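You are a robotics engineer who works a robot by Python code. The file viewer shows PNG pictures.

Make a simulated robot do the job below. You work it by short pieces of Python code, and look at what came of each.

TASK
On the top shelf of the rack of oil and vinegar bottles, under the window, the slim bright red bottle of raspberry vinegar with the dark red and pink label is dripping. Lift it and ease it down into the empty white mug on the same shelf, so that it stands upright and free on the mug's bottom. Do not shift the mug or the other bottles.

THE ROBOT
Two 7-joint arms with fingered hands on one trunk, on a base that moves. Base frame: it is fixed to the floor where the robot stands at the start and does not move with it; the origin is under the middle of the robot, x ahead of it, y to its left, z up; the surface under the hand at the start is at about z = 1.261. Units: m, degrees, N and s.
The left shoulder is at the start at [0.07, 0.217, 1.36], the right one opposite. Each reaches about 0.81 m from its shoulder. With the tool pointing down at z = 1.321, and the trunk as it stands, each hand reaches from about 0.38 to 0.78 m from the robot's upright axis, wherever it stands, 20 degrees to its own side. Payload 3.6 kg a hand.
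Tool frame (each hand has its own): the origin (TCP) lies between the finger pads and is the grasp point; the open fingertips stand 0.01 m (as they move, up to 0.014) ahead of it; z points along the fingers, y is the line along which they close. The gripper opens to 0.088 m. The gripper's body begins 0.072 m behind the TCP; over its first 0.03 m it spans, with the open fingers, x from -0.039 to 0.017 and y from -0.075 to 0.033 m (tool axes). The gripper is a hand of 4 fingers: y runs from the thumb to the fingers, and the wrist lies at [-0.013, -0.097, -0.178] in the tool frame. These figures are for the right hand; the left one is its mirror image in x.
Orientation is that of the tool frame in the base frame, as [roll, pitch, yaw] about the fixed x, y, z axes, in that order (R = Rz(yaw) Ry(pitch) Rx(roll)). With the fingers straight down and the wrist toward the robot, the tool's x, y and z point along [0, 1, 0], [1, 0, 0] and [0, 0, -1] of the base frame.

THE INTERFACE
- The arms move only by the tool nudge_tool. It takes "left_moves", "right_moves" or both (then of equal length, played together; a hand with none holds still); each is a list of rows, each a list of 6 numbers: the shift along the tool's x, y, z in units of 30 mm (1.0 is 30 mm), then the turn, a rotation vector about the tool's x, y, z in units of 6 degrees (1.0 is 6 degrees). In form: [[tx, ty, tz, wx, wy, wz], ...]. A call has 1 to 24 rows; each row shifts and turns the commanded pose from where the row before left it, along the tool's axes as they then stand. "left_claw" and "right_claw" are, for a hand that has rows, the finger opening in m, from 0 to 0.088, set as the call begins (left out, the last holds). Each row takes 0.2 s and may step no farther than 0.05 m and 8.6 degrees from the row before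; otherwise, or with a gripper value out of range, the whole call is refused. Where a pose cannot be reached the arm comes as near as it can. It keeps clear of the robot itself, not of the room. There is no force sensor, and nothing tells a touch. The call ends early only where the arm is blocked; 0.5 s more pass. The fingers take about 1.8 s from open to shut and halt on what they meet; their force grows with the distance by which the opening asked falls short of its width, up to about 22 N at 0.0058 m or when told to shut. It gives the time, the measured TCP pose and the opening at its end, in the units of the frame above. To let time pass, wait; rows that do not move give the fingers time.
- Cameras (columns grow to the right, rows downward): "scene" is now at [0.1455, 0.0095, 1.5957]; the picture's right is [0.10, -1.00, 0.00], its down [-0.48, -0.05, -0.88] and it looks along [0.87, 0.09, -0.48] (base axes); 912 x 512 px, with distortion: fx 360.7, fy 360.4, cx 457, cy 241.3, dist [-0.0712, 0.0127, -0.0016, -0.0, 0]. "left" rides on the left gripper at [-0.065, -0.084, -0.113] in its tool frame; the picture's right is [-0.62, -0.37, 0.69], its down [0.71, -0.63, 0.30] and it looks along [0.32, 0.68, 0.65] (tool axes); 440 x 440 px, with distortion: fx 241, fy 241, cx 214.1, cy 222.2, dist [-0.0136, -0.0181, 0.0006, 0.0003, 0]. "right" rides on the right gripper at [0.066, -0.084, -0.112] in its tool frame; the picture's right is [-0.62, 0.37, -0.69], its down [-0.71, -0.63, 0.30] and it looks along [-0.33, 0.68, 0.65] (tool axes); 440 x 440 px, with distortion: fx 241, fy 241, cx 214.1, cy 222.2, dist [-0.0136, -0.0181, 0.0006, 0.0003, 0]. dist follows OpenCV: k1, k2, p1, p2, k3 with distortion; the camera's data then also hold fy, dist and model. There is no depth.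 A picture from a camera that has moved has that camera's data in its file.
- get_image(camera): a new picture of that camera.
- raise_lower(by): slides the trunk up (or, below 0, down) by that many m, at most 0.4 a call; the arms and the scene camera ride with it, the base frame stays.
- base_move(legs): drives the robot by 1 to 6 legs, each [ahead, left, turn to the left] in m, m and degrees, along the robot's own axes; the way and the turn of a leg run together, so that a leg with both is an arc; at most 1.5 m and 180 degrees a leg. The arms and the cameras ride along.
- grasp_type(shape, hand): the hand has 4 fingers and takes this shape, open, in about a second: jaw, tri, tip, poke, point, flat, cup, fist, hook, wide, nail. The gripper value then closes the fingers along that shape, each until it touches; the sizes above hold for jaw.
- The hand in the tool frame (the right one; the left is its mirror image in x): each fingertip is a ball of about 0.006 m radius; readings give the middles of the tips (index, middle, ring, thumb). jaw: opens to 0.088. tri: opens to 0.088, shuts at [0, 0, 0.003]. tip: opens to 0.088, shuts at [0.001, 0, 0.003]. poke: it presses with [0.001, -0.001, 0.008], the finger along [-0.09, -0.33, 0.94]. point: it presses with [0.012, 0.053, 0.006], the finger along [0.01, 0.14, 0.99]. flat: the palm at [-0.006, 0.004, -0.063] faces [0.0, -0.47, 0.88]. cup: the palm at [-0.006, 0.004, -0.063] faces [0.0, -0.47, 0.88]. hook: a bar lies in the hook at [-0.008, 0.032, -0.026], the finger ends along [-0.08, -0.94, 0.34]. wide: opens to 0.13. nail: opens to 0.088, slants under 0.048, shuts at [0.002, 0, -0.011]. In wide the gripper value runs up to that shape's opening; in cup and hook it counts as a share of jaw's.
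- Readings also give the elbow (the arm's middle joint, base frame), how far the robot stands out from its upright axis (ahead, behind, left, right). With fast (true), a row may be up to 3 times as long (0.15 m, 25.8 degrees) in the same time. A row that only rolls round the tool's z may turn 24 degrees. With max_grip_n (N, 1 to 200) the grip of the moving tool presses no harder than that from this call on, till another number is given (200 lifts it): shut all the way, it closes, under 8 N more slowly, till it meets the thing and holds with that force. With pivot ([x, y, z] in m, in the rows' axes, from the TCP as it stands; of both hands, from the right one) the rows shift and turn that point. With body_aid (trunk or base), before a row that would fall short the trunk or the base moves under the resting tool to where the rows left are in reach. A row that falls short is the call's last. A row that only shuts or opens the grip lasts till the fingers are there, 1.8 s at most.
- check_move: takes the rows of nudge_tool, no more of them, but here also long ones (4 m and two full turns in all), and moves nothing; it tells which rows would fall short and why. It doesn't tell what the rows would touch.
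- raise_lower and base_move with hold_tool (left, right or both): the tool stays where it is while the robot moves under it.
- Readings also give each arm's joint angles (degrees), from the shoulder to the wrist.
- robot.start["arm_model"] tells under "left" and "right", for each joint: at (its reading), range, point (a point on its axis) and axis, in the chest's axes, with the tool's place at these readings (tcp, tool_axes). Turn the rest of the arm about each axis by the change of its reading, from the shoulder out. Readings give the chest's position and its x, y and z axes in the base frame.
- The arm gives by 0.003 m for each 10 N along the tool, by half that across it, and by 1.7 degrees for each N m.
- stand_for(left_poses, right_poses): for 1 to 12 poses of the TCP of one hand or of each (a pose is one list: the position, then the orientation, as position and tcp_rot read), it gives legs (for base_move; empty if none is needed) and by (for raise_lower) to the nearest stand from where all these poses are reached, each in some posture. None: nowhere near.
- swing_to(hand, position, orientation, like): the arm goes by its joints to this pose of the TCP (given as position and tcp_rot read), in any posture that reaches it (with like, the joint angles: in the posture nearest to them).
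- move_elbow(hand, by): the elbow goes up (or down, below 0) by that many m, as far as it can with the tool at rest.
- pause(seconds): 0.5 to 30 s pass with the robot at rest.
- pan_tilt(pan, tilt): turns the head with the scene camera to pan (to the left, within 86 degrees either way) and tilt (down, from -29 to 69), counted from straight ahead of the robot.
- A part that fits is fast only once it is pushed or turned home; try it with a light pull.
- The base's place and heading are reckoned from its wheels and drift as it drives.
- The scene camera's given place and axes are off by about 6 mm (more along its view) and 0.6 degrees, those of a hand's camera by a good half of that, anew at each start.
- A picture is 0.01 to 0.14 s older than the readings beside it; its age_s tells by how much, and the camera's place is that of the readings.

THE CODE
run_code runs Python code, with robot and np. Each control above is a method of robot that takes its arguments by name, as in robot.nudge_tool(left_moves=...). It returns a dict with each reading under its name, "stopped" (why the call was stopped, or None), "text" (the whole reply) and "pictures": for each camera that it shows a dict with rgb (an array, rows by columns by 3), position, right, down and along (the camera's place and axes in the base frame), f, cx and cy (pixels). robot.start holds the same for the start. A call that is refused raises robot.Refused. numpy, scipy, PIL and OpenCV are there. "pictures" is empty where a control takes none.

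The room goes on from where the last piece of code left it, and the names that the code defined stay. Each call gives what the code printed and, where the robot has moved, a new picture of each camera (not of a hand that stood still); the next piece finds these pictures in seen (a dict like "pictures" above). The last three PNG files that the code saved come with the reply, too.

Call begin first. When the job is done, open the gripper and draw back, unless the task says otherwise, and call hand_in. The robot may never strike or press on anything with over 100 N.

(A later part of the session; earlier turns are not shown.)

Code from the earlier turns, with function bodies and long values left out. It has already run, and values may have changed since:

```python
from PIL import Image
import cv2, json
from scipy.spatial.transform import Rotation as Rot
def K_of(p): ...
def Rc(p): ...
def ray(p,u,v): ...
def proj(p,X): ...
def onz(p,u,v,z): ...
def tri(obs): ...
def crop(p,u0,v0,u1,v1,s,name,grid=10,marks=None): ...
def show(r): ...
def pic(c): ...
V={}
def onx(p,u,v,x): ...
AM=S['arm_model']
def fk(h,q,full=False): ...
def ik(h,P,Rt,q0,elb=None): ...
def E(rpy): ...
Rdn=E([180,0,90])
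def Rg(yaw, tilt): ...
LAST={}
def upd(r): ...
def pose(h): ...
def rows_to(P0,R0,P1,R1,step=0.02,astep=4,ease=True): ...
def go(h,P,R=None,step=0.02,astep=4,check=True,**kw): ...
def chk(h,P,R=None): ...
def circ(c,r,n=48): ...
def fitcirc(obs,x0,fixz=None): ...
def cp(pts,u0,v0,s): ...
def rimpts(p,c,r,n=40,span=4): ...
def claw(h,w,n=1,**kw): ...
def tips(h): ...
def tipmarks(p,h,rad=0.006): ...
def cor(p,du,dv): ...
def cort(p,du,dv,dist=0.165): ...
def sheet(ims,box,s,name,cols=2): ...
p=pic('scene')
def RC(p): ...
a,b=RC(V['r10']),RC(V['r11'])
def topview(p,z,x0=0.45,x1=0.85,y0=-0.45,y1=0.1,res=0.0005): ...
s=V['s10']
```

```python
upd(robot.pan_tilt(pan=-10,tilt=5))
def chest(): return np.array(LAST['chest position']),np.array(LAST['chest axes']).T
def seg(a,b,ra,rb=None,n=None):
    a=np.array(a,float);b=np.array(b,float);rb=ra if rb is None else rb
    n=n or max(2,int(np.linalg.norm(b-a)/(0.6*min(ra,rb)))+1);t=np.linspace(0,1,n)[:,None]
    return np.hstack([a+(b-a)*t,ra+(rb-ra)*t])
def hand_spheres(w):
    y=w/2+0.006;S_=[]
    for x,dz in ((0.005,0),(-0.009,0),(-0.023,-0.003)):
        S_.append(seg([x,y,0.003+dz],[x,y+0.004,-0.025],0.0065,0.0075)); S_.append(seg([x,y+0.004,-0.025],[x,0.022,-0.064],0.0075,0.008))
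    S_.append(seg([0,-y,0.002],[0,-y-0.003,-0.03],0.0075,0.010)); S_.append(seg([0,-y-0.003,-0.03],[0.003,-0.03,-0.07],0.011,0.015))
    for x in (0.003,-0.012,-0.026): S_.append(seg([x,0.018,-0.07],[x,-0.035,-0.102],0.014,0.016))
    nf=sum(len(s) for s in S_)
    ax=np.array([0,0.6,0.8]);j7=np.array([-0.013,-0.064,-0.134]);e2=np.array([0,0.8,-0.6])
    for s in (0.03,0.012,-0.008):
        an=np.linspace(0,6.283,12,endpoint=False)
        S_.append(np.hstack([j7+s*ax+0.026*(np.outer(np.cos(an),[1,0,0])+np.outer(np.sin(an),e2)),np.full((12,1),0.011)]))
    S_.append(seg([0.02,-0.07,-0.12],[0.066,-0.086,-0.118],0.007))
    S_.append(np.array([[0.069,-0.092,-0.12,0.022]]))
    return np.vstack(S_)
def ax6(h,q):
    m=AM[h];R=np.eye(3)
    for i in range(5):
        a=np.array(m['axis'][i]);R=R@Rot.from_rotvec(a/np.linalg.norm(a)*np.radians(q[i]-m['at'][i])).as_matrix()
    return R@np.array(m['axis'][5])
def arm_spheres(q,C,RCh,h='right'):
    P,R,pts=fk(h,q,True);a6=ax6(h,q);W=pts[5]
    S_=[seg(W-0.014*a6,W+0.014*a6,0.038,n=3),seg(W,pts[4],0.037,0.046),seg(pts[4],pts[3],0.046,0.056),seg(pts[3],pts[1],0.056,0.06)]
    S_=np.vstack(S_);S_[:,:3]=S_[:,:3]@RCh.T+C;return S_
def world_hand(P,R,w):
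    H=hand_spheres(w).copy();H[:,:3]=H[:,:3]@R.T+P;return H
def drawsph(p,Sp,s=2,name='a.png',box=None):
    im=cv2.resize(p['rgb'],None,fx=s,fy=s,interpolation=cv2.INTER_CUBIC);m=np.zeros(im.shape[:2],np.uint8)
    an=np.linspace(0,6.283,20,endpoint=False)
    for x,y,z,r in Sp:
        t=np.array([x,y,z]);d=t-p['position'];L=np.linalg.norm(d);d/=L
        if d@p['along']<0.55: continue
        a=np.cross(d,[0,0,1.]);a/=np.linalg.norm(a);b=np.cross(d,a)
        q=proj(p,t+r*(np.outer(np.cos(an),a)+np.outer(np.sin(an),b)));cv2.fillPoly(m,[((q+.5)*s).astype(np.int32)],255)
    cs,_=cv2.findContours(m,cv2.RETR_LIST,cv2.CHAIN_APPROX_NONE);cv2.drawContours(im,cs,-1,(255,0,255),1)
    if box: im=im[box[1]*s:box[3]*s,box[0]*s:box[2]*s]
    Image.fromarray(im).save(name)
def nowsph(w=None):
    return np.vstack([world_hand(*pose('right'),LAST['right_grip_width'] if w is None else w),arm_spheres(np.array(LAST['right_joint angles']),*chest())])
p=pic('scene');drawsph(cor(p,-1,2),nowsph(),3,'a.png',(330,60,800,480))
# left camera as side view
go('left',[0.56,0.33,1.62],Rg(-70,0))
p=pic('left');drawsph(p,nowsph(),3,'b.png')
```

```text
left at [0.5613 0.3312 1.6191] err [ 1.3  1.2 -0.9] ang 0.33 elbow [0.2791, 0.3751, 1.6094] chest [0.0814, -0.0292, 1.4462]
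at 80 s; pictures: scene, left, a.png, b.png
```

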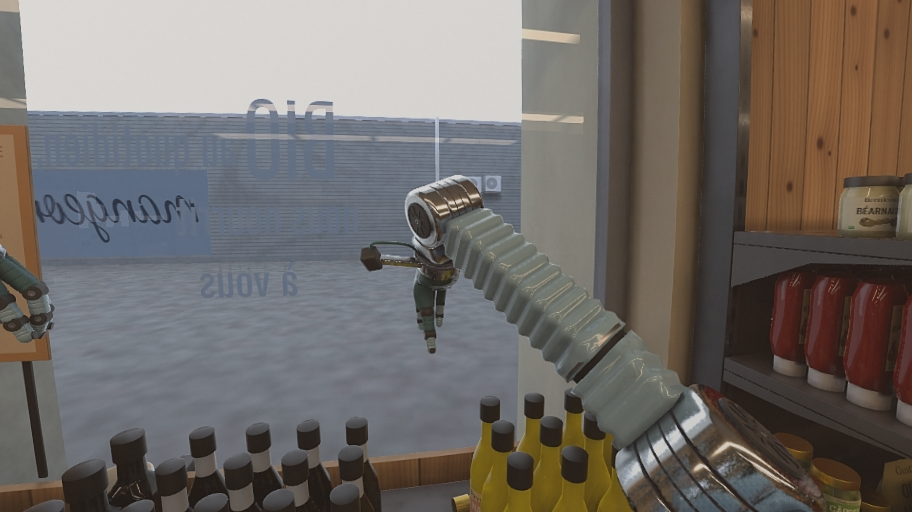

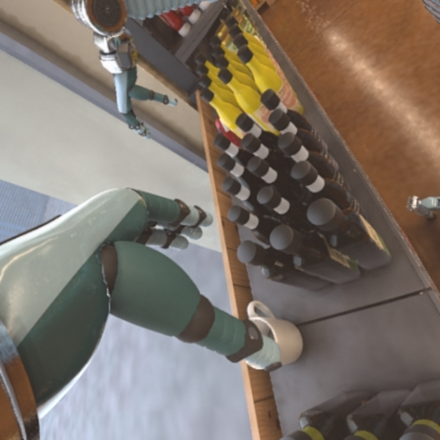

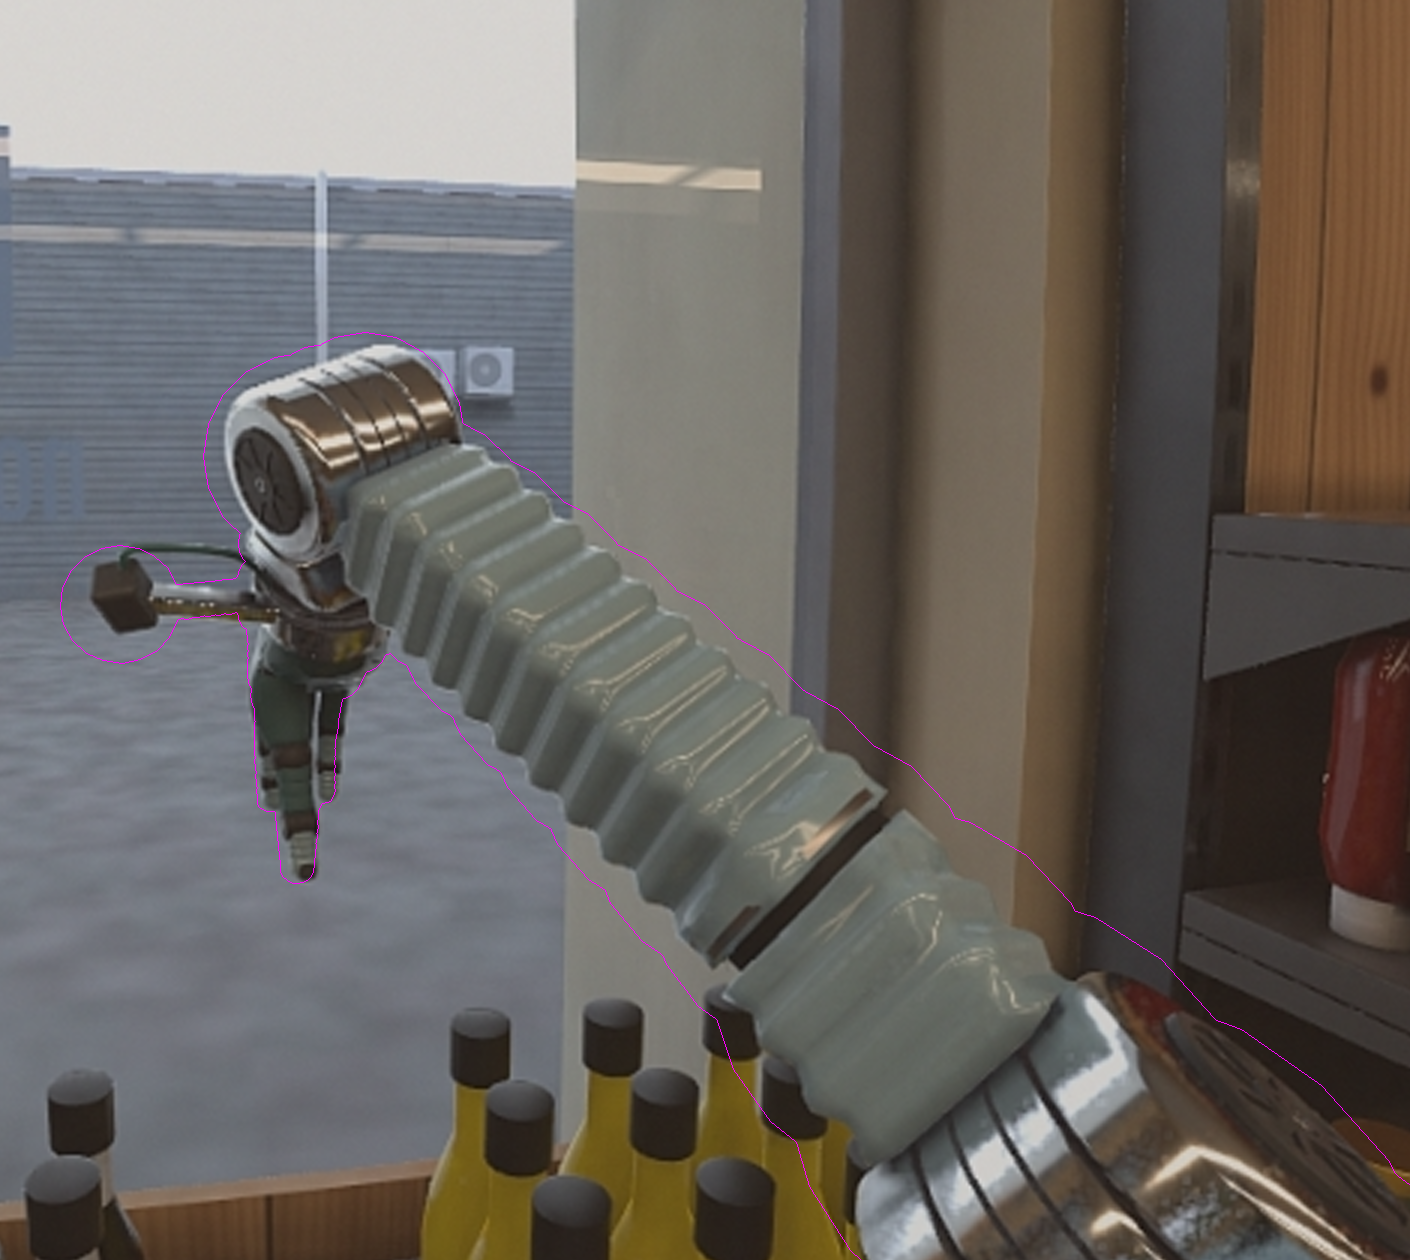

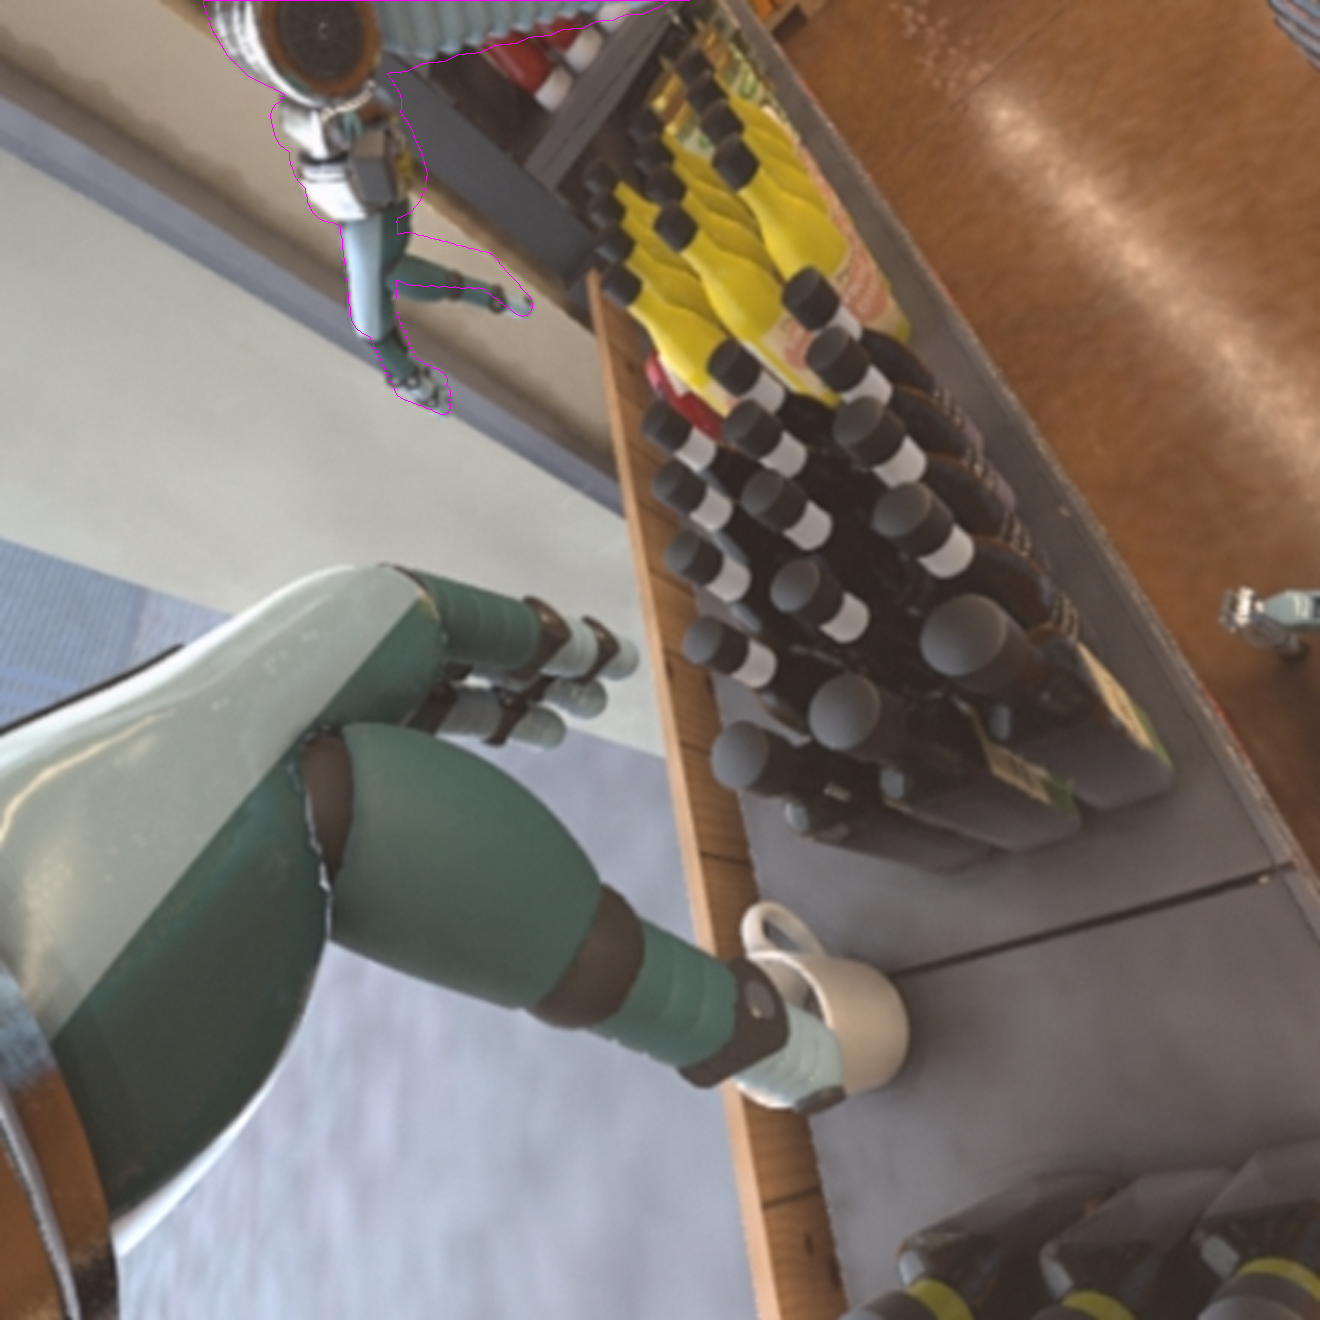

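```python
V['l5']=seen['left']
Rl=Rg(-100,0)@Rot.from_euler('x',15,degrees=True).as_matrix()
print(Rl@[0.32,0.68,0.65])
chk('left',[0.42,0.30,1.60],Rl)
```

```text
[ 0.2303 -0.5367 -0.8038]
every row is in reach
left fingertips at the last pose, as now bent (base frame): [[0.407, 0.255, 1.585], [0.421, 0.252, 1.584], [0.435, 0.248, 1.587], [0.429, 0.348, 1.612]]
at 80 s; pictures: scene
```

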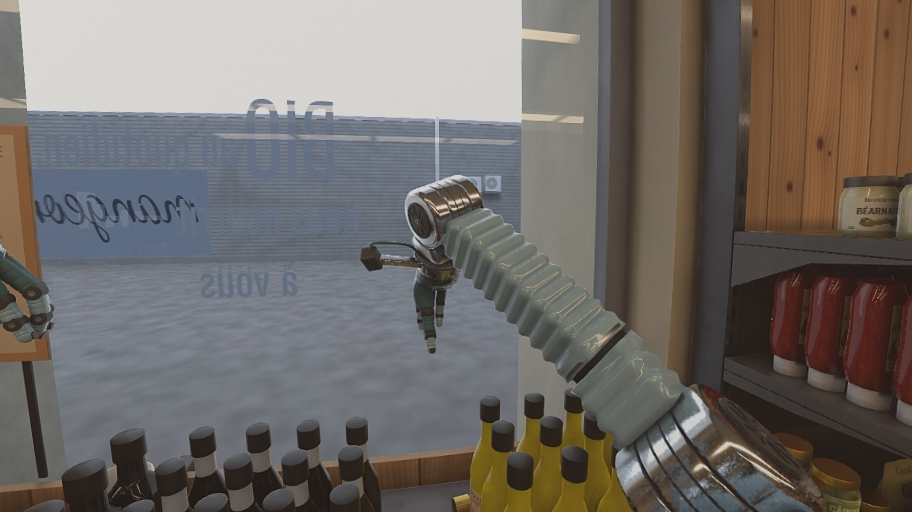

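```python
go('left',[0.42,0.30,1.60],Rl,step=0.03,astep=6)
p=pic('left');V['l6']=p
Image.fromarray(topview(p,0.08,-0.4,0.6,-0.6,1.4,0.0015)).save('a.png')
crop(p,0,0,440,440,3,'b.png',grid=20)
show(LAST)
```

```text
left at [0.4205 0.2992 1.6008] err [ 0.5 -0.8  0.8] ang 0.22 elbow [0.178, 0.4038, 1.6203] chest [0.0809, -0.0293, 1.4442]
stopped None
time_s 82.7
left_position [0.4205, 0.2992, 1.6008]
left_tcp_rot [-164.8, 0.0, -9.9]
right_position [0.7294, -0.0897, 1.5471]
right_tcp_rot [-179.7, 0.1, 89.8]
right_grip_width 0.0874
right_joint angles [109.0, 6.6, -61.9, 44.7, 59.1, -94.6, 32.2]
right_elbow [0.4118, -0.2511, 1.5488]
robot x, y, heading [0.0785, -0.0281, -0.1]
chest position [0.0809, -0.0293, 1.4442]
stands out [0.712, 0.32, 0.506, 0.372]
trunk travel left (down, up) [-0.934, 0.006]
at 83 s; pictures: scene, left, a.png, b.png
```

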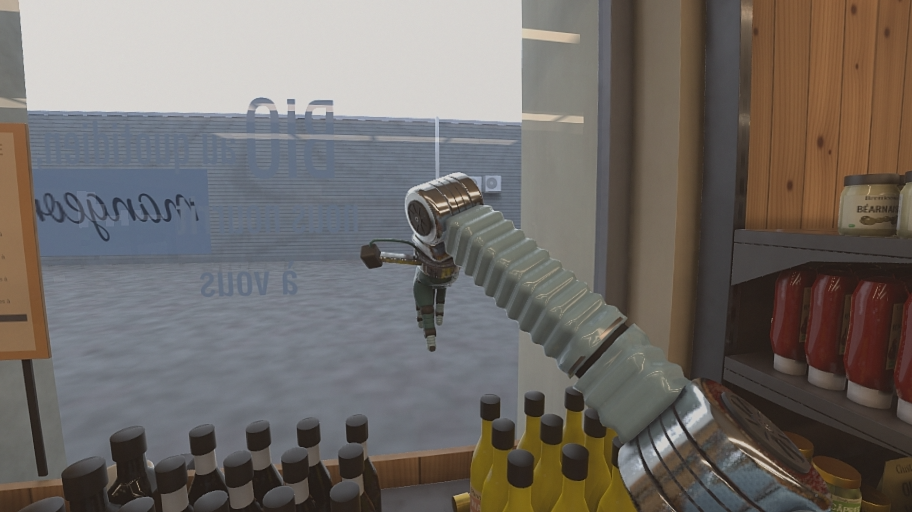

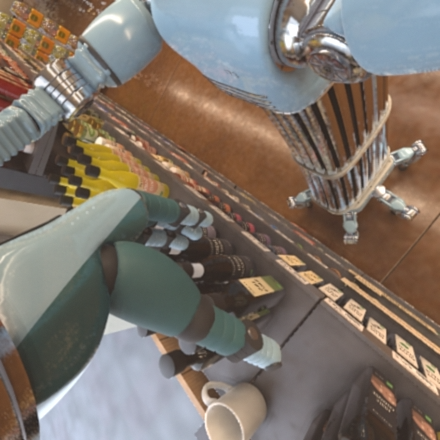

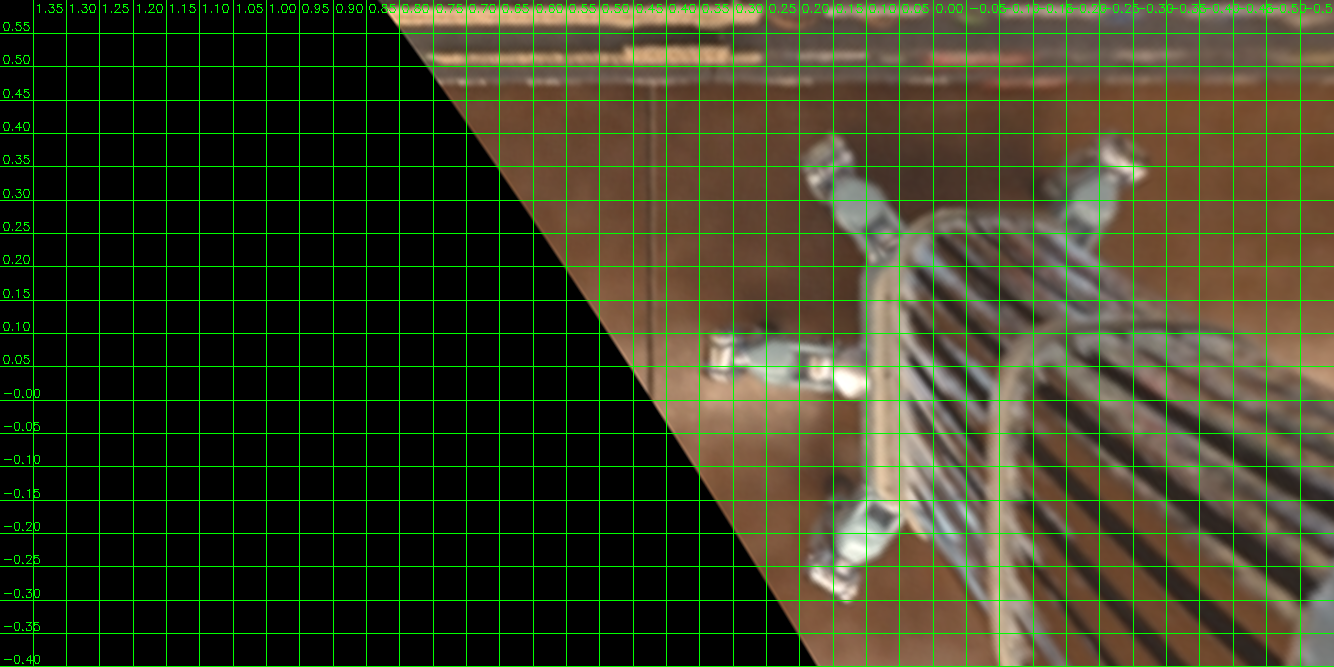

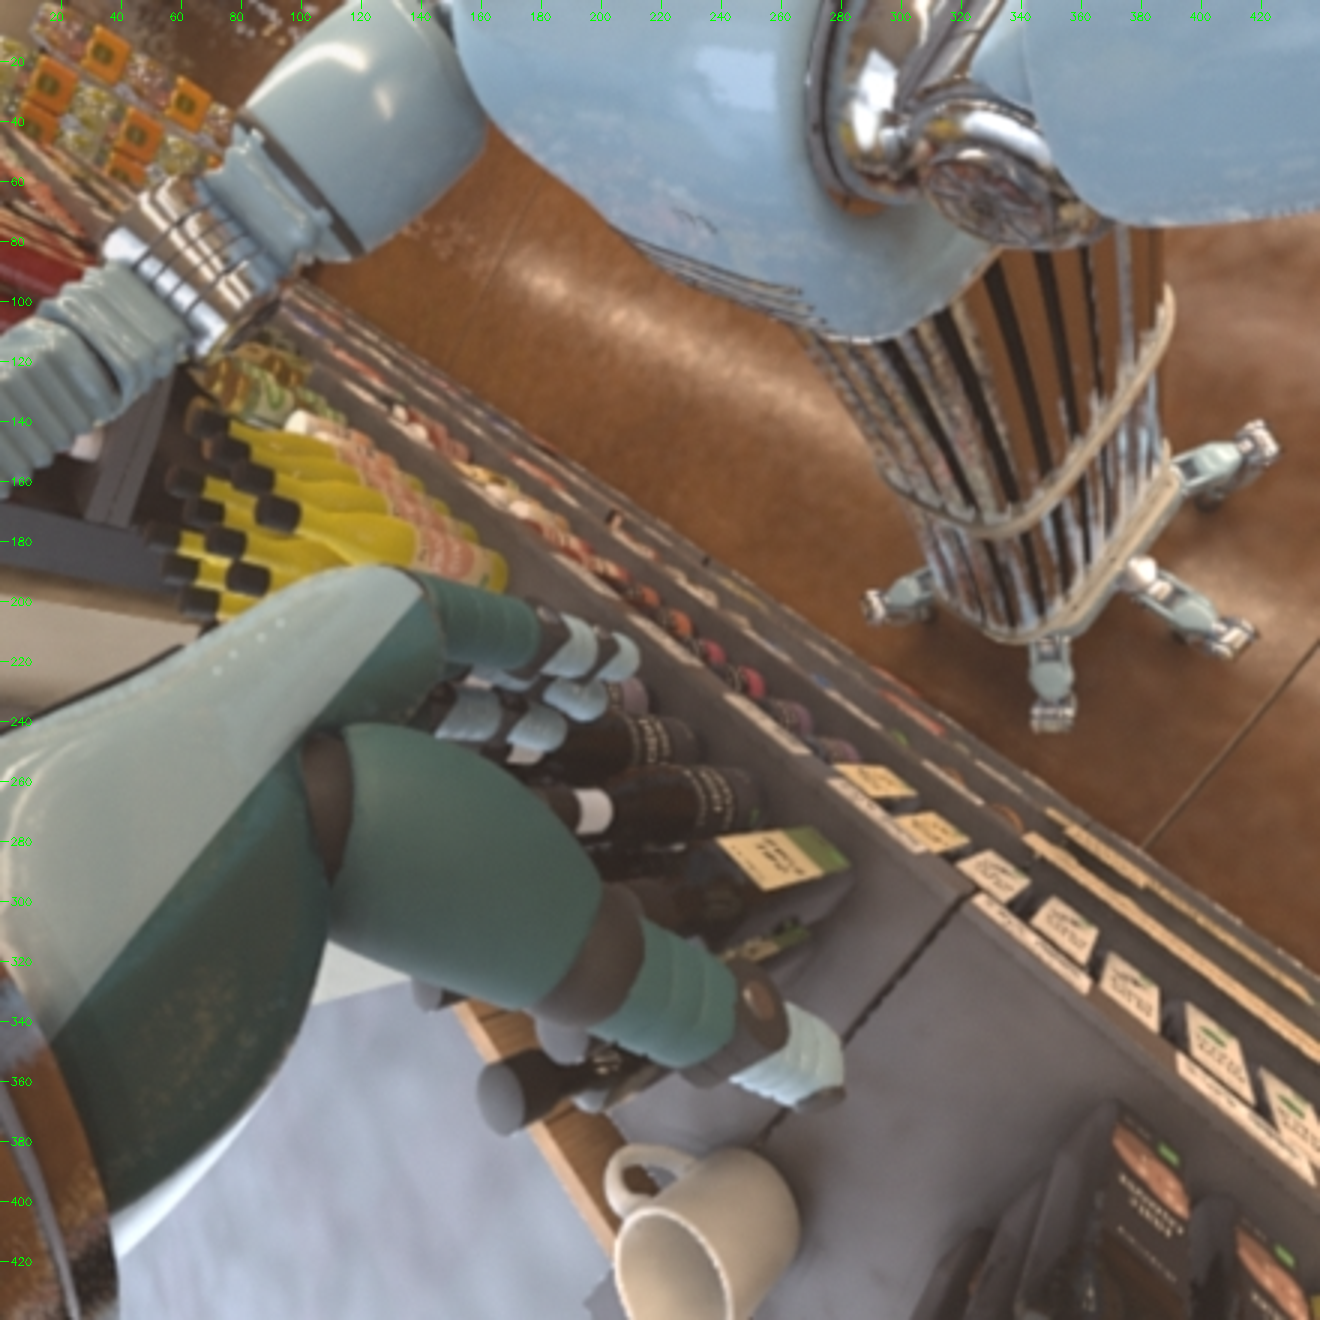

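```python
def hand_spheres(w):
    y=w/2+0.006;S_=[]
    for x,dz in ((0.005,0),(-0.009,0),(-0.023,-0.003)):
        k=[x,0.5*y+0.018,-0.027+dz]
        S_.append(seg([x,y,0.003+dz],k,0.0063,0.0075)); S_.append(seg(k,[x,0.022,-0.064],0.0075,0.008))
    k=[0,-0.55*y-0.007,-0.03]
    S_.append(seg([0,-y-0.001,0.002],k,0.0075,0.010)); S_.append(seg(k,[0.0,-0.014,-0.068],0.011,0.015))
    for x in (0.003,-0.012,-0.026): S_.append(seg([x,0.018,-0.07],[x,-0.035,-0.102],0.014,0.016))
    ax=np.array([0,0.6,0.8]);j7=np.array([-0.013,-0.064,-0.134]);e2=np.array([0,0.8,-0.6])
    for s in (0.03,0.012,-0.008):
        an=np.linspace(0,6.283,12,endpoint=False)
        S_.append(np.hstack([j7+s*ax+0.022*(np.outer(np.cos(an),[1,0,0])+np.outer(np.sin(an),e2)),np.full((12,1),0.011)]))
    S_.append(seg([0.02,-0.07,-0.12],[0.066,-0.086,-0.118],0.007))
    S_.append(np.array([[0.068,-0.090,-0.118,0.018]]))
    return np.vstack(S_)
def arm_spheres(q,C,RCh,h='right'):
    P,R,pts=fk(h,q,True);a6=ax6(h,q);W=pts[5]
    S_=[seg(W-0.014*a6,W+0.014*a6,0.036,n=3),seg(W,pts[4],0.036,0.039,n=14),seg(pts[4],pts[3],0.039,0.056,n=6),seg(pts[3],pts[1],0.056,0.06,n=8)]
    S_=np.vstack(S_);S_[:,:3]=S_[:,:3]@RCh.T+C;return S_
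YB=np.array([[x,y] for x in (0.535,0.592,0.648) for y in (-0.161,-0.219,-0.277,-0.336)])
DB=np.array([[x,y] for x in (0.53,0.585,0.641) for y in (0.003,0.058,0.122,0.18)])
BB=np.array([[x,0.253] for x in (0.528,0.582,0.637)])
LB=np.array([[x,y] for x in (0.53,0.585,0.64) for y in (0.465,0.52,0.58)])
zz=np.arange(1.261,1.4821,0.004)
profY=np.interp(zz,[1.261,1.385,1.41,1.435,1.453,1.455,1.49],[0.026,0.026,0.021,0.013,0.013,0.0155,0.0155])
def d_bott(Sp,B,top,sc_=1):
    rho=np.linalg.norm(Sp[:,None,:2]-B[None],axis=2).min(1)
    z=1.261+(zz-1.261)*(top-1.261)/(zz[-1]-1.261)
    return np.hypot(np.maximum(rho[:,None]-profY[None]*sc_,0),Sp[:,2:3]-z[None]).min(1)-Sp[:,3]
def d_box(Sp,lo,hi):
    return np.linalg.norm(np.maximum(np.maximum(np.array(lo)-Sp[:,:3],Sp[:,:3]-np.array(hi)),0),axis=1)-Sp[:,3]
def clear(Sp):
    return dict(yel=d_bott(Sp,YB,1.483).min(),dark=min(d_bott(Sp,DB,1.474).min(),d_bott(Sp,BB,1.478,1.25).min(),d_bott(Sp,LB,1.485,1.25).min()),
      rail=d_box(Sp,[0.772,-0.6,1.2],[0.79,1.5,1.316]).min(),shelf=d_box(Sp,[0.47,-0.7,1.2],[0.78,1.5,1.261]).min(),
      jars=min(d_box(Sp,[0.5,-0.48,1.2],[0.64,-0.37,1.35]).min(),d_box(Sp,[0.5,-0.66,1.2],[0.72,-0.48,1.40]).min(),d_box(Sp,[0.44,-2,0],[0.9,-0.66,2.2]).min()))
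def fmt(c): return ' '.join('%s %.0f'%(k,v*1000) for k,v in c.items())
def Rgrasp(a,th,al):
    a=np.array(a,float);a/=np.linalg.norm(a);Zv=np.array([0,0,1.]);h=np.cross(a,Zv);th,al=np.radians([th,al])
    y=h*np.cos(th)-Zv*np.sin(th);n=-Zv*np.cos(th)-h*np.sin(th)
    return np.stack([a*np.cos(al)+n*np.sin(al),y,n*np.cos(al)-a*np.sin(al)],1)
B0=np.array([0.740,-0.347,1.285]);A0=np.array([-0.155,0.988,0])
for s in (0.09,0.12,0.19,0.21):
  for th in (10,20,25,30,35):
    out=[]
    for al in (-20,0,20,40,55):
        R=Rgrasp(A0,th,al);P=B0+s*A0
        H=world_hand(P,R,0.06 if s<0.15 else 0.04);H=np.vstack([H,np.r_[P+R@[-0.013,-0.097,-0.178],0.04]]);c=clear(H)
        out.append('%3.0f/%3.0f/%3.0f/%3.0f'%(c['yel']*1e3,c['dark']*1e3,c['rail']*1e3,c['shelf']*1e3))
    print(s,th,' | '.join(out))
```

```text
0.09 10 -32/210/ -5/  4 | -38/164/ -5/  8 | -40/126/ -5/  7 | -38/104/ -3/  6 | -28/ 75/ -1/  6
0.09 20  -1/211/ -7/ -2 |  -5/165/ -8/  3 | -18/124/ -8/  1 | -33/101/ -7/  0 | -26/ 74/ -5/ -0
0.09 25  13/213/ -8/ -5 |   9/166/ -8/ -0 | -18/124/ -8/ -2 | -20/100/ -8/ -3 | -19/ 74/ -7/ -3
0.09 30  14/214/ -8/ -6 |  14/167/ -8/ -3 | -12/125/ -8/ -4 | -18/100/ -8/ -5 | -14/ 76/ -8/ -5
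0.09 35  16/217/ -9/ -6 |  16/169/ -8/ -5 |  -1/127/ -8/ -6 | -17/ 99/ -8/ -6 | -16/ 78/ -8/ -6
0.12 10 -25/181/ -0/  4 | -27/135/ -1/  8 | -27/ 96/  0/  7 | -25/ 75/  2/  6 | -11/ 46/  4/  6
0.12 20   1/182/ -2/ -2 | -14/135/ -4/  3 | -14/ 95/ -4/  1 | -22/ 72/ -3/  0 | -10/ 44/ -1/ -0
0.12 25   8/183/ -5/ -5 |  -2/136/ -6/ -0 |  -9/ 95/ -6/ -2 | -11/ 71/ -5/ -3 |  -9/ 45/ -2/ -3
0.12 30  10/185/ -8/ -6 |  10/138/ -8/ -3 |  -2/ 96/ -8/ -4 |   1/ 70/ -6/ -5 |  -2/ 47/ -4/ -5
0.12 35  11/188/ -9/ -6 |  11/141/ -8/ -5 |   7/ 98/ -8/ -6 |   8/ 69/ -8/ -6 |   6/ 50/ -5/ -6
0.19 10 -31/113/ 15/  5 | -34/ 68/ 15/ 10 | -15/ 30/ 16/  9 |   3/ 11/ 18/  8 |   3/-14/ 19/  7
0.19 20 -13/114/ 10/  1 | -17/ 67/ 10/  6 |  -5/ 26/ 11/  5 |   4/  6/ 13/  4 |   4/-22/ 15/  3
0.19 25   2/115/  5/ -0 |  -2/ 68/  7/  4 |   4/ 26/  8/  3 |   5/  3/ 11/  2 |   5/-21/ 13/  1
0.19 30   5/118/ -0/ -2 |   5/ 71/  3/  2 |   5/ 28/  4/  1 |   6/  1/  8/ -0 |   6/-17/ 11/ -0
0.19 35   6/121/ -5/ -4 |   6/ 75/ -1/  0 |   6/ 30/  0/ -1 |   7/ -1/  4/ -2 |   7/-10/  7/ -2
0.21 10 -39/ 94/ 18/  5 | -38/ 49/ 18/ 10 |  -5/ 12/ 19/  9 |   3/ -7/ 21/  8 |   3/-28/ 22/  7
0.21 20 -20/ 95/ 13/  1 | -24/ 48/ 13/  6 |   4/  7/ 14/  5 |   4/-10/ 16/  4 |   4/-39/ 18/  3
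0.21 25  -3/ 96/  8/ -0 |  -6/ 50/ 10/  4 |   5/  7/ 11/  3 |   5/-14/ 14/  2 |   5/-39/ 16/  1
0.21 30   6/ 98/  2/ -2 |   6/ 53/  6/  2 |   6/  8/  7/  1 |   6/-17/ 11/ -0 |   6/-33/ 14/ -0
0.21 35   7/102/ -2/ -4 |   7/ 57/  2/  0 |   7/ 12/  3/ -1 |   7/-16/  7/ -2 |   7/-21/ 10/ -2
at 83 s; pictures: none, as the robot has not moved
```

```python
def Rz(d): return Rot.from_euler('z',d,degrees=True).as_matrix()
def ikw(P,R,C,psi,q0,elb=None):
    RC_=Rz(psi); return ik('right',RC_.T@(P-C),RC_.T@R,q0,elb)
def nvec(a,th):
    h=np.cross(a,[0,0,1.]);t=np.radians(th);return -np.array([0,0,1.])*np.cos(t)-h*np.sin(t)
qn=np.array(LAST['right_joint angles'])
for th,al in [(20,25),(25,25),(20,30),(15,30),(25,20)]:
    R=Rgrasp(A0,th,al);P=B0+0.192*A0+0.003*nvec(A0,th)
    print('th',th,'al',al,'hand',fmt(clear(world_hand(P,R,0.036))),'wrist',P+R@[-0.013,-0.097,-0.178])
    for psi,by in [(0,0.1),(0,0.2),(0,0.28),(60,0.0),(60,0.1),(60,0.2)]:
        C=np.array([0.085,by,1.445]);o=[]
        for elb in (0.0,0.08,0.16):
            q,e=ikw(P,R,C,psi,qn,elb);c=clear(arm_spheres(q,C,Rz(psi)))
            o.append('e%.0f y%3.0f d%3.0f %s'%(e,c['yel']*1e3,c['dark']*1e3,q.round(0).astype(int)))
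        print('   ',psi,by,' | '.join(o))
```

```text
th 20 al 25 hand yel 4 dark 16 rail 13 shelf 2 jars 205 wrist [ 0.6657 -0.1001  1.4721]
    0 0.1 e0 y-37 d 43 [ 89  39 -84  75  61 -87  15] | e0 y-33 d 43 [ 112   35 -120   75   84  -72   20] | e0 y-33 d 43 [ 111   35 -119   75   84  -72   20]
    0 0.2 e0 y-38 d 42 [ 89  48 -84  73  63 -82   4] | e0 y-28 d 42 [ 113   45 -121   73   84  -68    8] | e0 y-17 d 42 [ 119   41 -133   73   92  -63    8]
    0 0.28 e0 y-21 d 41 [ 89  53 -83  66  65 -78  -7] | e0 y-18 d 41 [ 109   51 -118   66   84  -67   -4] | e0 y-17 d 41 [ 110   50 -119   66   85  -66   -4]
    60 0.0 e0 y-37 d 43 [ 91 133 -86 118  64 -91  22] | e0 y-33 d 44 [ 67 136 -76 118  75 -76  27] | e0 y-11 d 45 [ 42 142 -69 118  87 -60  30]
    60 0.1 e0 y-38 d 42 [ 91 144 -86 111  66 -83   7] | e0 y-38 d 42 [ 77 145 -84 111  74 -74  10] | e0 y-37 d 42 [ 77 145 -84 111  74 -74  10]
    60 0.2 e0 y -4 d 41 [ 131  145  -83   98   40 -100  -27] | e0 y -4 d 41 [ 131  145  -83   98   40 -100  -27] | e0 y -5 d 41 [ 131  145  -83   98   40 -100  -27]
th 25 al 25 hand yel 5 dark 15 rail 10 shelf 0 jars 206 wrist [ 0.682  -0.0975  1.4745]
    0 0.1 e0 y-38 d 44 [ 89  35 -83  69  63 -91  11] | e0 y-35 d 44 [ 106   33 -111   69   82  -79   14] | e0 y-23 d 44 [ 115   29 -127   69   94  -72   14]
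    0 0.2 e0 y-38 d 44 [ 89  45 -83  67  64 -86   0] | e0 y-38 d 44 [ 103   44 -106   67   79  -78    3] | e0 y-21 d 44 [ 113   40 -124   67   90  -71    3]
    0 0.28 e0 y-17 d 44 [ 89  49 -82  59  65 -82 -11] | e0 y-12 d 44 [ 108   46 -118   59   87  -71   -9] | e0 y-12 d 44 [ 108   46 -119   59   88  -71   -9]
    60 0.0 e0 y-37 d 45 [ 91 130 -85 114  67 -94  20] | e0 y-29 d 45 [ 65 133 -75 114  79 -80  24] | e0 y-11 d 45 [ 40 139 -67 114  92 -63  25]
    60 0.1 e0 y-38 d 44 [ 91 141 -85 107  68 -88   4] | e0 y-27 d 44 [ 69 143 -82 107  81 -73   9] | e0 y -3 d 44 [ 50 145 -80 107  92 -59   9]
    60 0.2 e0 y-14 d 44 [ 94 145 -85  95  67 -84 -13] | e0 y-14 d 44 [ 94 145 -85  95  67 -83 -13] | e0 y-14 d 44 [ 94 145 -85  95  68 -83 -13]
th 20 al 30 hand yel 4 dark 11 rail 14 shelf 2 jars 205 wrist [ 0.6614 -0.0863  1.4663]
    0 0.1 e0 y-37 d 29 [ 89  38 -85  77  58 -88  14] | e0 y-35 d 29 [ 104   36 -108   77   72  -79   19] | e0 y-30 d 30 [ 113   33 -122   77   81  -72   20]
    0 0.2 e0 y-37 d 28 [ 89  48 -85  75  59 -82   4] | e0 y-36 d 28 [ 108   46 -115   75   75  -72    9] | e0 y-35 d 28 [ 108   46 -115   75   75  -72    9]
    0 0.28 e0 y-14 d 27 [ 89  54 -85  69  61 -77  -6] | e0 y-13 d 27 [ 103   53 -107   69   72  -71   -3] | e0 y -8 d 28 [ 114   49 -126   69   83  -64   -2]
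    60 0.0 e0 y-38 d 30 [ 91 132 -87 119  60 -93  22] | e0 y-35 d 31 [ 66 135 -76 119  71 -79  28] | e0 y-12 d 32 [ 41 141 -68 119  82 -62  32]
    60 0.1 e0 y-37 d 28 [ 91 144 -87 113  62 -84   7] | e0 y-34 d 29 [ 73 145 -84 113  71 -72  12] | e0 y-34 d 29 [ 73 145 -84 113  71 -72  12]
    60 0.2 e0 y 11 d  8 [ 148  145  -84  101   22 -105  -39] | e0 y 11 d  9 [ 148  145  -84  101   22 -105  -39] | e0 y 11 d  9 [ 148  145  -84  101   22 -105  -39]
th 15 al 30 hand yel -1 dark 14 rail 16 shelf 4 jars 205 wrist [ 0.6459 -0.0887  1.4624]
    0 0.1 e0 y-33 d 31 [ 89  41 -86  82  56 -85  19] | e0 y-37 d 32 [ 108   39 -113   82   71  -74   25] | e0 y-37 d 32 [ 107   39 -112   82   70  -75   24]
    0 0.2 e0 y-38 d 29 [ 89  52 -86  81  58 -79   8] | e0 y-37 d 30 [ 103   51 -106   81   66  -72   12] | e0 y-38 d 30 [ 108   50 -113   81   70  -69   13]
    0 0.28 e0 y-15 d 28 [ 89  57 -86  74  60 -73  -2] | e0 y-13 d 28 [ 109   55 -116   74   73  -64    2] | e0 y -5 d 29 [ 122   49 -138   74   85  -56    4]
    60 0.0 e0 y-37 d 32 [ 91 135 -87 123  57 -89  25] | e0 y-37 d 33 [ 67 137 -78 123  67 -76  32] | e0 y-17 d 35 [ 43 143 -70 123  77 -60  38]
    60 0.1 e6 y-36 d 26 [109 145 -90 116  49 -91   2] | e6 y-37 d 26 [109 145 -90 116  50 -91   2] | e6 y-38 d 26 [108 145 -90 116  50 -90   2]
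    60 0.2 e4 y  8 d-36 [ 168  145  -83  104    7 -105  -52] | e4 y  8 d-36 [ 168  145  -83  104    7 -105  -52] | e4 y  8 d-36 [ 168  145  -83  104    7 -105  -52]
th 25 al 20 hand yel 5 dark 24 rail 10 shelf 1 jars 206 wrist [ 0.6863 -0.1118  1.4789]
    0 0.1 e0 y-38 d 59 [ 89  36 -82  67  66 -90  11] | e0 y-33 d 59 [ 105   34 -109   67   85  -79   14] | e0 y-24 d 59 [ 114   30 -126   67   98  -71   14]
    0 0.2 e0 y-38 d 58 [ 89  44 -81  64  68 -86   0] | e0 y-35 d 58 [ 104   43 -109   64   85  -77    2] | e0 y-28 d 58 [ 110   41 -119   64   92  -73    2]
    0 0.28 e0 y-22 d 59 [ 88  47 -80  55  68 -83 -12] | e0 y-21 d 59 [ 103   47 -109   55   87  -74  -10] | e0 y -8 d 59 [ 113   43 -130   55  102  -67  -11]
    60 0.0 e0 y-36 d 59 [ 91 131 -85 112  71 -93  20] | e0 y-32 d 59 [ 66 134 -75 112  83 -78  24] | e0 y-17 d 59 [ 41 140 -69 112  97 -61  24]
    60 0.1 e0 y-37 d 58 [ 91 141 -85 105  72 -87   4] | e0 y-26 d 58 [ 69 143 -82 105  86 -72   7] | e0 y-12 d 58 [ 51 145 -81 105  98 -59   7]
    60 0.2 e0 y-22 d 59 [ 91 144 -84  91  74 -82 -12] | e0 y-21 d 59 [ 83 145 -85  91  80 -76 -11] | e0 y-21 d 59 [ 82 145 -85  91  81 -76 -11]
at 83 s; pictures: none, as the robot has not moved
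```

```python
_m=AM['right'];_P=np.array(_m['point']);_A=np.array(_m['axis']);_A/=np.linalg.norm(_A,axis=1)[:,None];_at=np.array(_m['at']);_rg=np.array(_m['range'])
_K=[np.array([[0,-a[2],a[1]],[a[2],0,-a[0]],[-a[1],a[0],0]]) for a in _A];_K2=[k@k for k in _K]
_T=np.array(_m['tcp']);_RT=np.array(_m['tool_axes']).T;u_,_,v_=np.linalg.svd(_RT);_RT=u_@v_
def ffk(q):
    R=np.eye(3);t=np.zeros(3);pts=np.zeros((7,3));axs=np.zeros((7,3));d=np.radians(q-_at)
    for i in range(7):
        pts[i]=R@_P[i]+t;axs[i]=R@_A[i]
        Ri=np.eye(3)+np.sin(d[i])*_K[i]+(1-np.cos(d[i]))*_K2[i]
        t=R@(_P[i]-Ri@_P[i])+t;R=R@Ri
    return R@_T+t,R@_RT,pts,axs
def jac(q):
    P,R,pts,axs=ffk(q);return P,R,np.vstack([np.cross(axs,P-pts).T,0.2*axs.T])
def fik(P,R,q,it=40):
    q=np.array(q,float)
    for i in range(it):
        p,r,J=jac(q);e=np.r_[P-p,0.2*Rot.from_matrix(R@r.T).as_rotvec()]
        if np.linalg.norm(e)<2e-5:break
        dq=J.T@np.linalg.solve(J@J.T+1e-5*np.eye(6),e);q+=np.degrees(dq)*min(1,0.3/np.abs(dq).max())
    return q,np.linalg.norm(e)
def margin(q): return min((q-_rg[:,0]).min(),(_rg[:,1]-q).min())
def family(P,R,C,psi,q0,step=6,n=40):
    P=Rz(psi).T@(P-C);R=Rz(psi).T@R;q,e=fik(P,R,q0,100)
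    if e>1e-3:return []
    out=[q]
    for sg in (1,-1):
        qq=q.copy();pv=None;lst=[]
        for i in range(n):
            nv=np.linalg.svd(jac(qq)[2])[2][-1]
            if pv is None: nv=nv*np.sign(nv[2])*sg
            elif nv@pv<0: nv=-nv
            pv=nv;qq,e=fik(P,R,qq+nv*step)
            if margin(qq)<-25:break
            lst.append(qq)
        out=out+lst if sg==1 else lst[::-1]+out
    return [q for q in out if margin(q)>3]
def arm_spheres(q,C,RCh):
    P,R,pts,axs=ffk(q);a6=axs[5];W=pts[5]
    S_=[seg(W-0.014*a6,W+0.014*a6,0.036,n=3),seg(W,pts[4],0.036,0.039,n=14),seg(pts[4],pts[3],0.039,0.056,n=6),seg(pts[3],pts[1],0.056,0.06,n=8)]
    S_=np.vstack(S_);S_[:,:3]=S_[:,:3]@RCh.T+C;return S_
th,al=22,27;R=Rgrasp(A0,th,al);P=B0+0.192*A0+0.003*nvec(A0,th)
for psi,bys in [(0,(0.2,0.26,0.32,0.38)),(30,(0.1,0.18,0.26,0.34)),(60,(-0.1,0.0,0.1,0.18,0.26))]:
    for by in bys:
        C=np.array([0.085 if psi!=30 else 0.06,by,1.445]);F=family(P,R,C,psi,qn);o=[]
        for q in F:
            c=clear(arm_spheres(q,C,Rz(psi)));o.append((min(c['yel'],c['dark']),ffk(q)[2][3][2],q))
        if o:
            b=max(o,key=lambda t:t[0]);print(psi,by,'best %.0f elbz %.2f'%(b[0]*1e3,b[1]),b[2].round(0),' '.join('%.2f:%.0f'%(t[1],t[0]*1e3) for t in o[::3]))
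```

```text
0 0.2 best 6 elbz -0.14 [  54.   12.   -1.   72.   -8. -103.  -33.] 0.11:-6 0.08:-19 0.06:-31 0.03:-36 0.01:-37 -0.01:-38 -0.04:-37 -0.06:-37 -0.08:-38 -0.10:-31 -0.12:-18 -0.13:-1 -0.14:6 -0.14:-4 -0.13:-26 -0.12:-38 -0.10:-38
0 0.26 best 7 elbz -0.12 [ 56.  26. -11.  67.   9. -99. -30.] 0.10:0 0.07:-12 0.05:-22 0.03:-25 0.01:-25 -0.01:-23 -0.03:-20 -0.06:-19 -0.08:-16 -0.10:-9 -0.11:2 -0.12:6 -0.13:-2 -0.13:-23 -0.12:-38 -0.10:-39 -0.08:-38 -0.06:-39 -0.03:-38
0 0.32 best 8 elbz 0.07 [ 116.   47. -133.   59.   96.  -61.  -12.] 0.08:8 0.06:7 0.05:2 0.03:0 0.01:-0 -0.01:1 -0.03:5 -0.05:5 -0.07:7 -0.08:7 -0.10:6 -0.11:-6 -0.11:-24 -0.11:-38 -0.10:-37 -0.08:-38 -0.06:-38 -0.04:-37 -0.02:-38
0 0.38 best 7 elbz 0.04 [ 104.   49. -115.   46.   89.  -65.  -24.] 0.07:7 0.05:7 0.04:7 0.02:7 0.01:7 -0.01:7 -0.02:7 -0.04:6 -0.05:6 -0.06:-0 -0.07:-14 -0.08:-29 -0.08:-38 -0.07:-38 -0.06:-38 -0.05:-37 -0.03:-39 -0.02:-39 0.00:-38
30 0.1 best -5 elbz -0.19 [  38.   16.   32.   97.  -26. -111.  -44.] 0.01:-37 0.01:-38 0.01:-37 0.00:-39 0.00:-37 0.00:-37 -0.00:-38 -0.00:-37 -0.01:-38 -0.02:-37 -0.04:-37 -0.07:-38 -0.11:-38 -0.14:-38 -0.18:-25 -0.17:-41
30 0.18 best 12 elbz 0.18 [-12. 136. -29.  93. 112. -44.   6.] -0.04:-37 -0.02:-38 -0.02:-38 -0.01:-38 -0.00:-37 0.00:-37 0.01:-37 0.02:-38 0.03:-37 0.04:-38 0.06:-31 0.10:-17 0.13:-4 0.16:9 0.19:11
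30 0.26 best 10 elbz 0.13 [  4. 122. -35.  84. 102. -51.  -4.] -0.08:-17 -0.06:-18 -0.04:-17 -0.02:-17 -0.01:-19 -0.00:-21 0.01:-21 0.02:-20 0.03:-20 0.05:-18 0.07:-11 0.10:3 0.13:10 0.16:9 0.17:8 0.18:8
30 0.34 best 8 elbz 0.06 [ 32. 107. -47.  71.  89. -61. -18.] -0.07:7 -0.05:7 -0.04:7 -0.02:7 -0.01:7 0.00:7 0.01:7 0.02:8 0.04:8 0.06:8 0.08:8 0.10:8 0.13:7 0.14:7 0.15:6 0.16:6
60 -0.1 best -4 elbz 0.21 [ 11. 143. -46. 117. 102. -54.  41.] -0.07:-49 -0.04:-49 -0.02:-46 0.01:-47 0.04:-45 0.07:-35 0.10:-30 0.14:-21 0.18:-12 0.21:-4
60 0.0 best -3 elbz 0.18 [ 34. 143. -66. 117.  92. -57.  29.] -0.12:-38 -0.08:-38 -0.04:-39 -0.00:-38 0.04:-37 0.08:-30 0.13:-18 0.17:-6
60 0.1 best -36 elbz 0.04 [ 81. 143. -84. 111.  70. -79.   8.] -0.16:-38 -0.13:-38 -0.09:-38 -0.04:-36 0.00:-36 0.05:-36
60 0.18 best 6 elbz -0.17 [ 145.  143.  -86.  101.   26. -108.  -33.] -0.15:-4 -0.17:6 -0.19:-11
60 0.26 best 6 elbz -0.11 [125. 144. -79.  88.  42. -95. -34.] 0.19:6 -0.11:6 -0.14:-3 -0.16:-26 -0.17:-41
at 83 s; pictures: none, as the robot has not moved
```

```python
def fullclear(P,R,C,w,psi=0,zr=(-0.03,0.08)):
    ch=clear(world_hand(P,R,w));F=[q for q in family(P,R,C,psi,qn,step=10,n=16) if zr[0]<=ffk(q)[2][3][2] and q[2]<-50]
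    if not F: return ch,None,None
    ca=[clear(arm_spheres(q,C,Rz(psi))) for q in F]
    return ch,(min(c['yel'] for c in ca),min(c['dark'] for c in ca)),F[len(F)//2]
def rep(tag,P,R,C,w):
    ch,ca,q=fullclear(P,R,C,w);print(tag,'| hand',fmt({k:ch[k] for k in ('yel','dark','rail','shelf')}),'| arm',None if ca is None else np.round(np.array(ca)*1e3),None if q is None else q.round(0),'W',(P+R@[-0.013,-0.097,-0.178]).round(3))
C=np.array([0.105,0.36,1.445])
print('first pinch')
for gam in (0,-9):
  for th,al,s in [(22,27,0.192),(22,27,0.2),(22,32,0.195),(26,30,0.2),(18,30,0.2)]:
    R=Rz(gam)@Rgrasp(A0,th,al);P=B0+s*A0+[0.003,0,0];rep((gam,th,al,s),P,R,C,0.036)
print('second grasp')
A1=np.array([0,1.,0])
for ny,th,al in [(-0.125,15,15),(-0.115,15,15),(-0.105,18,10),(-0.115,18,15),(-0.13,15,20),(-0.14,12,22),(-0.09,20,5)]:
    R=Rgrasp(A1,th,al);P=np.array([0.724,ny,1.285])+0.005*nvec(A1,th);rep((ny,th,al),P,R,C,0.036)
```

```text
first pinch
(0, 22, 27, 0.192) | hand yel 8 dark 13 rail 8 shelf 4 | arm [ 9. 38.] [  99.   56. -100.   58.   75.  -71.  -18.] W [ 0.675 -0.093  1.474]
(0, 22, 27, 0.2) | hand yel 8 dark 5 rail 10 shelf 4 | arm [15. 30.] [  99.   57. -100.   60.   75.  -71.  -16.] W [ 0.673 -0.085  1.474]
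(0, 22, 32, 0.195) | hand yel 8 dark 4 rail 9 shelf 4 | arm [19. 21.] [ 100.   58. -102.   64.   71.  -70.  -15.] W [ 0.669 -0.077  1.468]
(0, 26, 30, 0.2) | hand yel 8 dark 1 rail 8 shelf 3 | arm [23. 26.] [ 100.   54. -102.   58.   74.  -74.  -18.] W [ 0.683 -0.075  1.472]
(0, 18, 30, 0.2) | hand yel 7 dark 3 rail 12 shelf 5 | arm [15. 19.] [  99.   61. -100.   68.   71.  -68.  -12.] W [ 0.658 -0.079  1.468]
(-9, 22, 27, 0.192) | hand yel 8 dark 6 rail 8 shelf 4 | arm [18. 35.] [  99.   53. -101.   55.   74.  -74.  -10.] W [ 0.685 -0.088  1.474]
(-9, 22, 27, 0.2) | hand yel 8 dark -2 rail 10 shelf 4 | arm [21. 30.] [  99.   54. -101.   57.   73.  -74.   -8.] W [ 0.684 -0.08   1.474]
(-9, 22, 32, 0.195) | hand yel 8 dark -5 rail 9 shelf 4 | arm [25. 22.] [ 100.   54. -103.   59.   70.  -73.   -7.] W [ 0.682 -0.071  1.468]
(-9, 26, 30, 0.2) | hand yel 9 dark -3 rail 7 shelf 3 | arm [30. 21.] [ 100.   50. -103.   53.   73.  -76.  -11.] W [ 0.695 -0.072  1.472]
(-9, 18, 30, 0.2) | hand yel 8 dark -9 rail 12 shelf 5 | arm [21. 16.] [ 100.   58. -102.   64.   69.  -71.   -3.] W [ 0.67  -0.072  1.468]
second grasp
(-0.125, 15, 15) | hand yel 21 dark -4 rail 3 shelf 3 | arm [11. 35.] [ 101.   56. -103.   59.   83.  -68.   -2.] W [ 0.674 -0.091  1.475]
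(-0.115, 15, 15) | hand yel 28 dark -11 rail 3 shelf 3 | arm [17. 26.] [ 101.   56. -103.   61.   83.  -68.   -0.] W [ 0.674 -0.081  1.475]
(-0.105, 18, 10) | hand yel 33 dark -4 rail 2 shelf 2 | arm [18. 35.] [ 100.   53. -101.   55.   88.  -72.   -2.] W [ 0.685 -0.087  1.479]
(-0.115, 18, 15) | hand yel 32 dark -7 rail 2 shelf 2 | arm [21. 31.] [ 101.   53. -103.   56.   84.  -71.   -3.] W [ 0.684 -0.081  1.477]
(-0.13, 15, 20) | hand yel 23 dark -9 rail 3 shelf 2 | arm [17. 26.] [ 102.   56. -105.   61.   79.  -67.   -1.] W [ 0.673 -0.081  1.471]
(-0.14, 12, 22) | hand yel 14 dark -6 rail 5 shelf 3 | arm [12. 27.] [ 102.   59. -105.   64.   76.  -64.    0.] W [ 0.663 -0.085  1.466]
(-0.09, 20, 5) | hand yel 39 dark 2 rail 1 shelf 2 | arm [22. 31.] [ 99.  51. -99.  51.  92. -74.  -2.] W [ 0.692 -0.087  1.481]
at 83 s; pictures: none, as the robot has not moved
```

```python
Image.fromarray(np.vstack([topview(RC(V[k]),1.29,0.74,0.90,-0.5,0.1) for k in ('hiR','r1','r3','r4')])).save('a.png')
Image.fromarray(np.vstack([topview(V[k],1.29,0.68,0.90,0.1,0.6) for k in ('hiL','l2','l3')])).save('b.png')
for k in ('hiR','r1','r3','r4','hiL','l2','l3'): print(k,V[k]['position'])
# window frame inner edge (right side)
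print(tri([(V['hi'],660,208),(V['s10'],661,208)]))
for k,uv in (('hi',(668,150)),('s10',(668,165))):
    o,d=ray(V[k],*uv);print(o,d[1]/d[0])
```

```text
hiR [ 0.4612 -0.0905  1.7795]
r1 [ 0.5457 -0.1247  1.7784]
r3 [ 0.5761 -0.2555  1.6692]
r4 [ 0.655  -0.245   1.6535]
hiL [0.3304 0.2108 1.8032]
l2 [0.5148 0.2977 1.7118]
l3 [0.5914 0.2729 1.6803]
(array([ 4.6213, -2.7853, -0.1574]), array([0.0146, 0.0146]))
[ 0.1455 -0.0002  1.6814] -0.6000230963224638
[ 0.2276 -0.0297  1.6823] -0.6131546350591754
at 83 s; pictures: a.png, b.png
```

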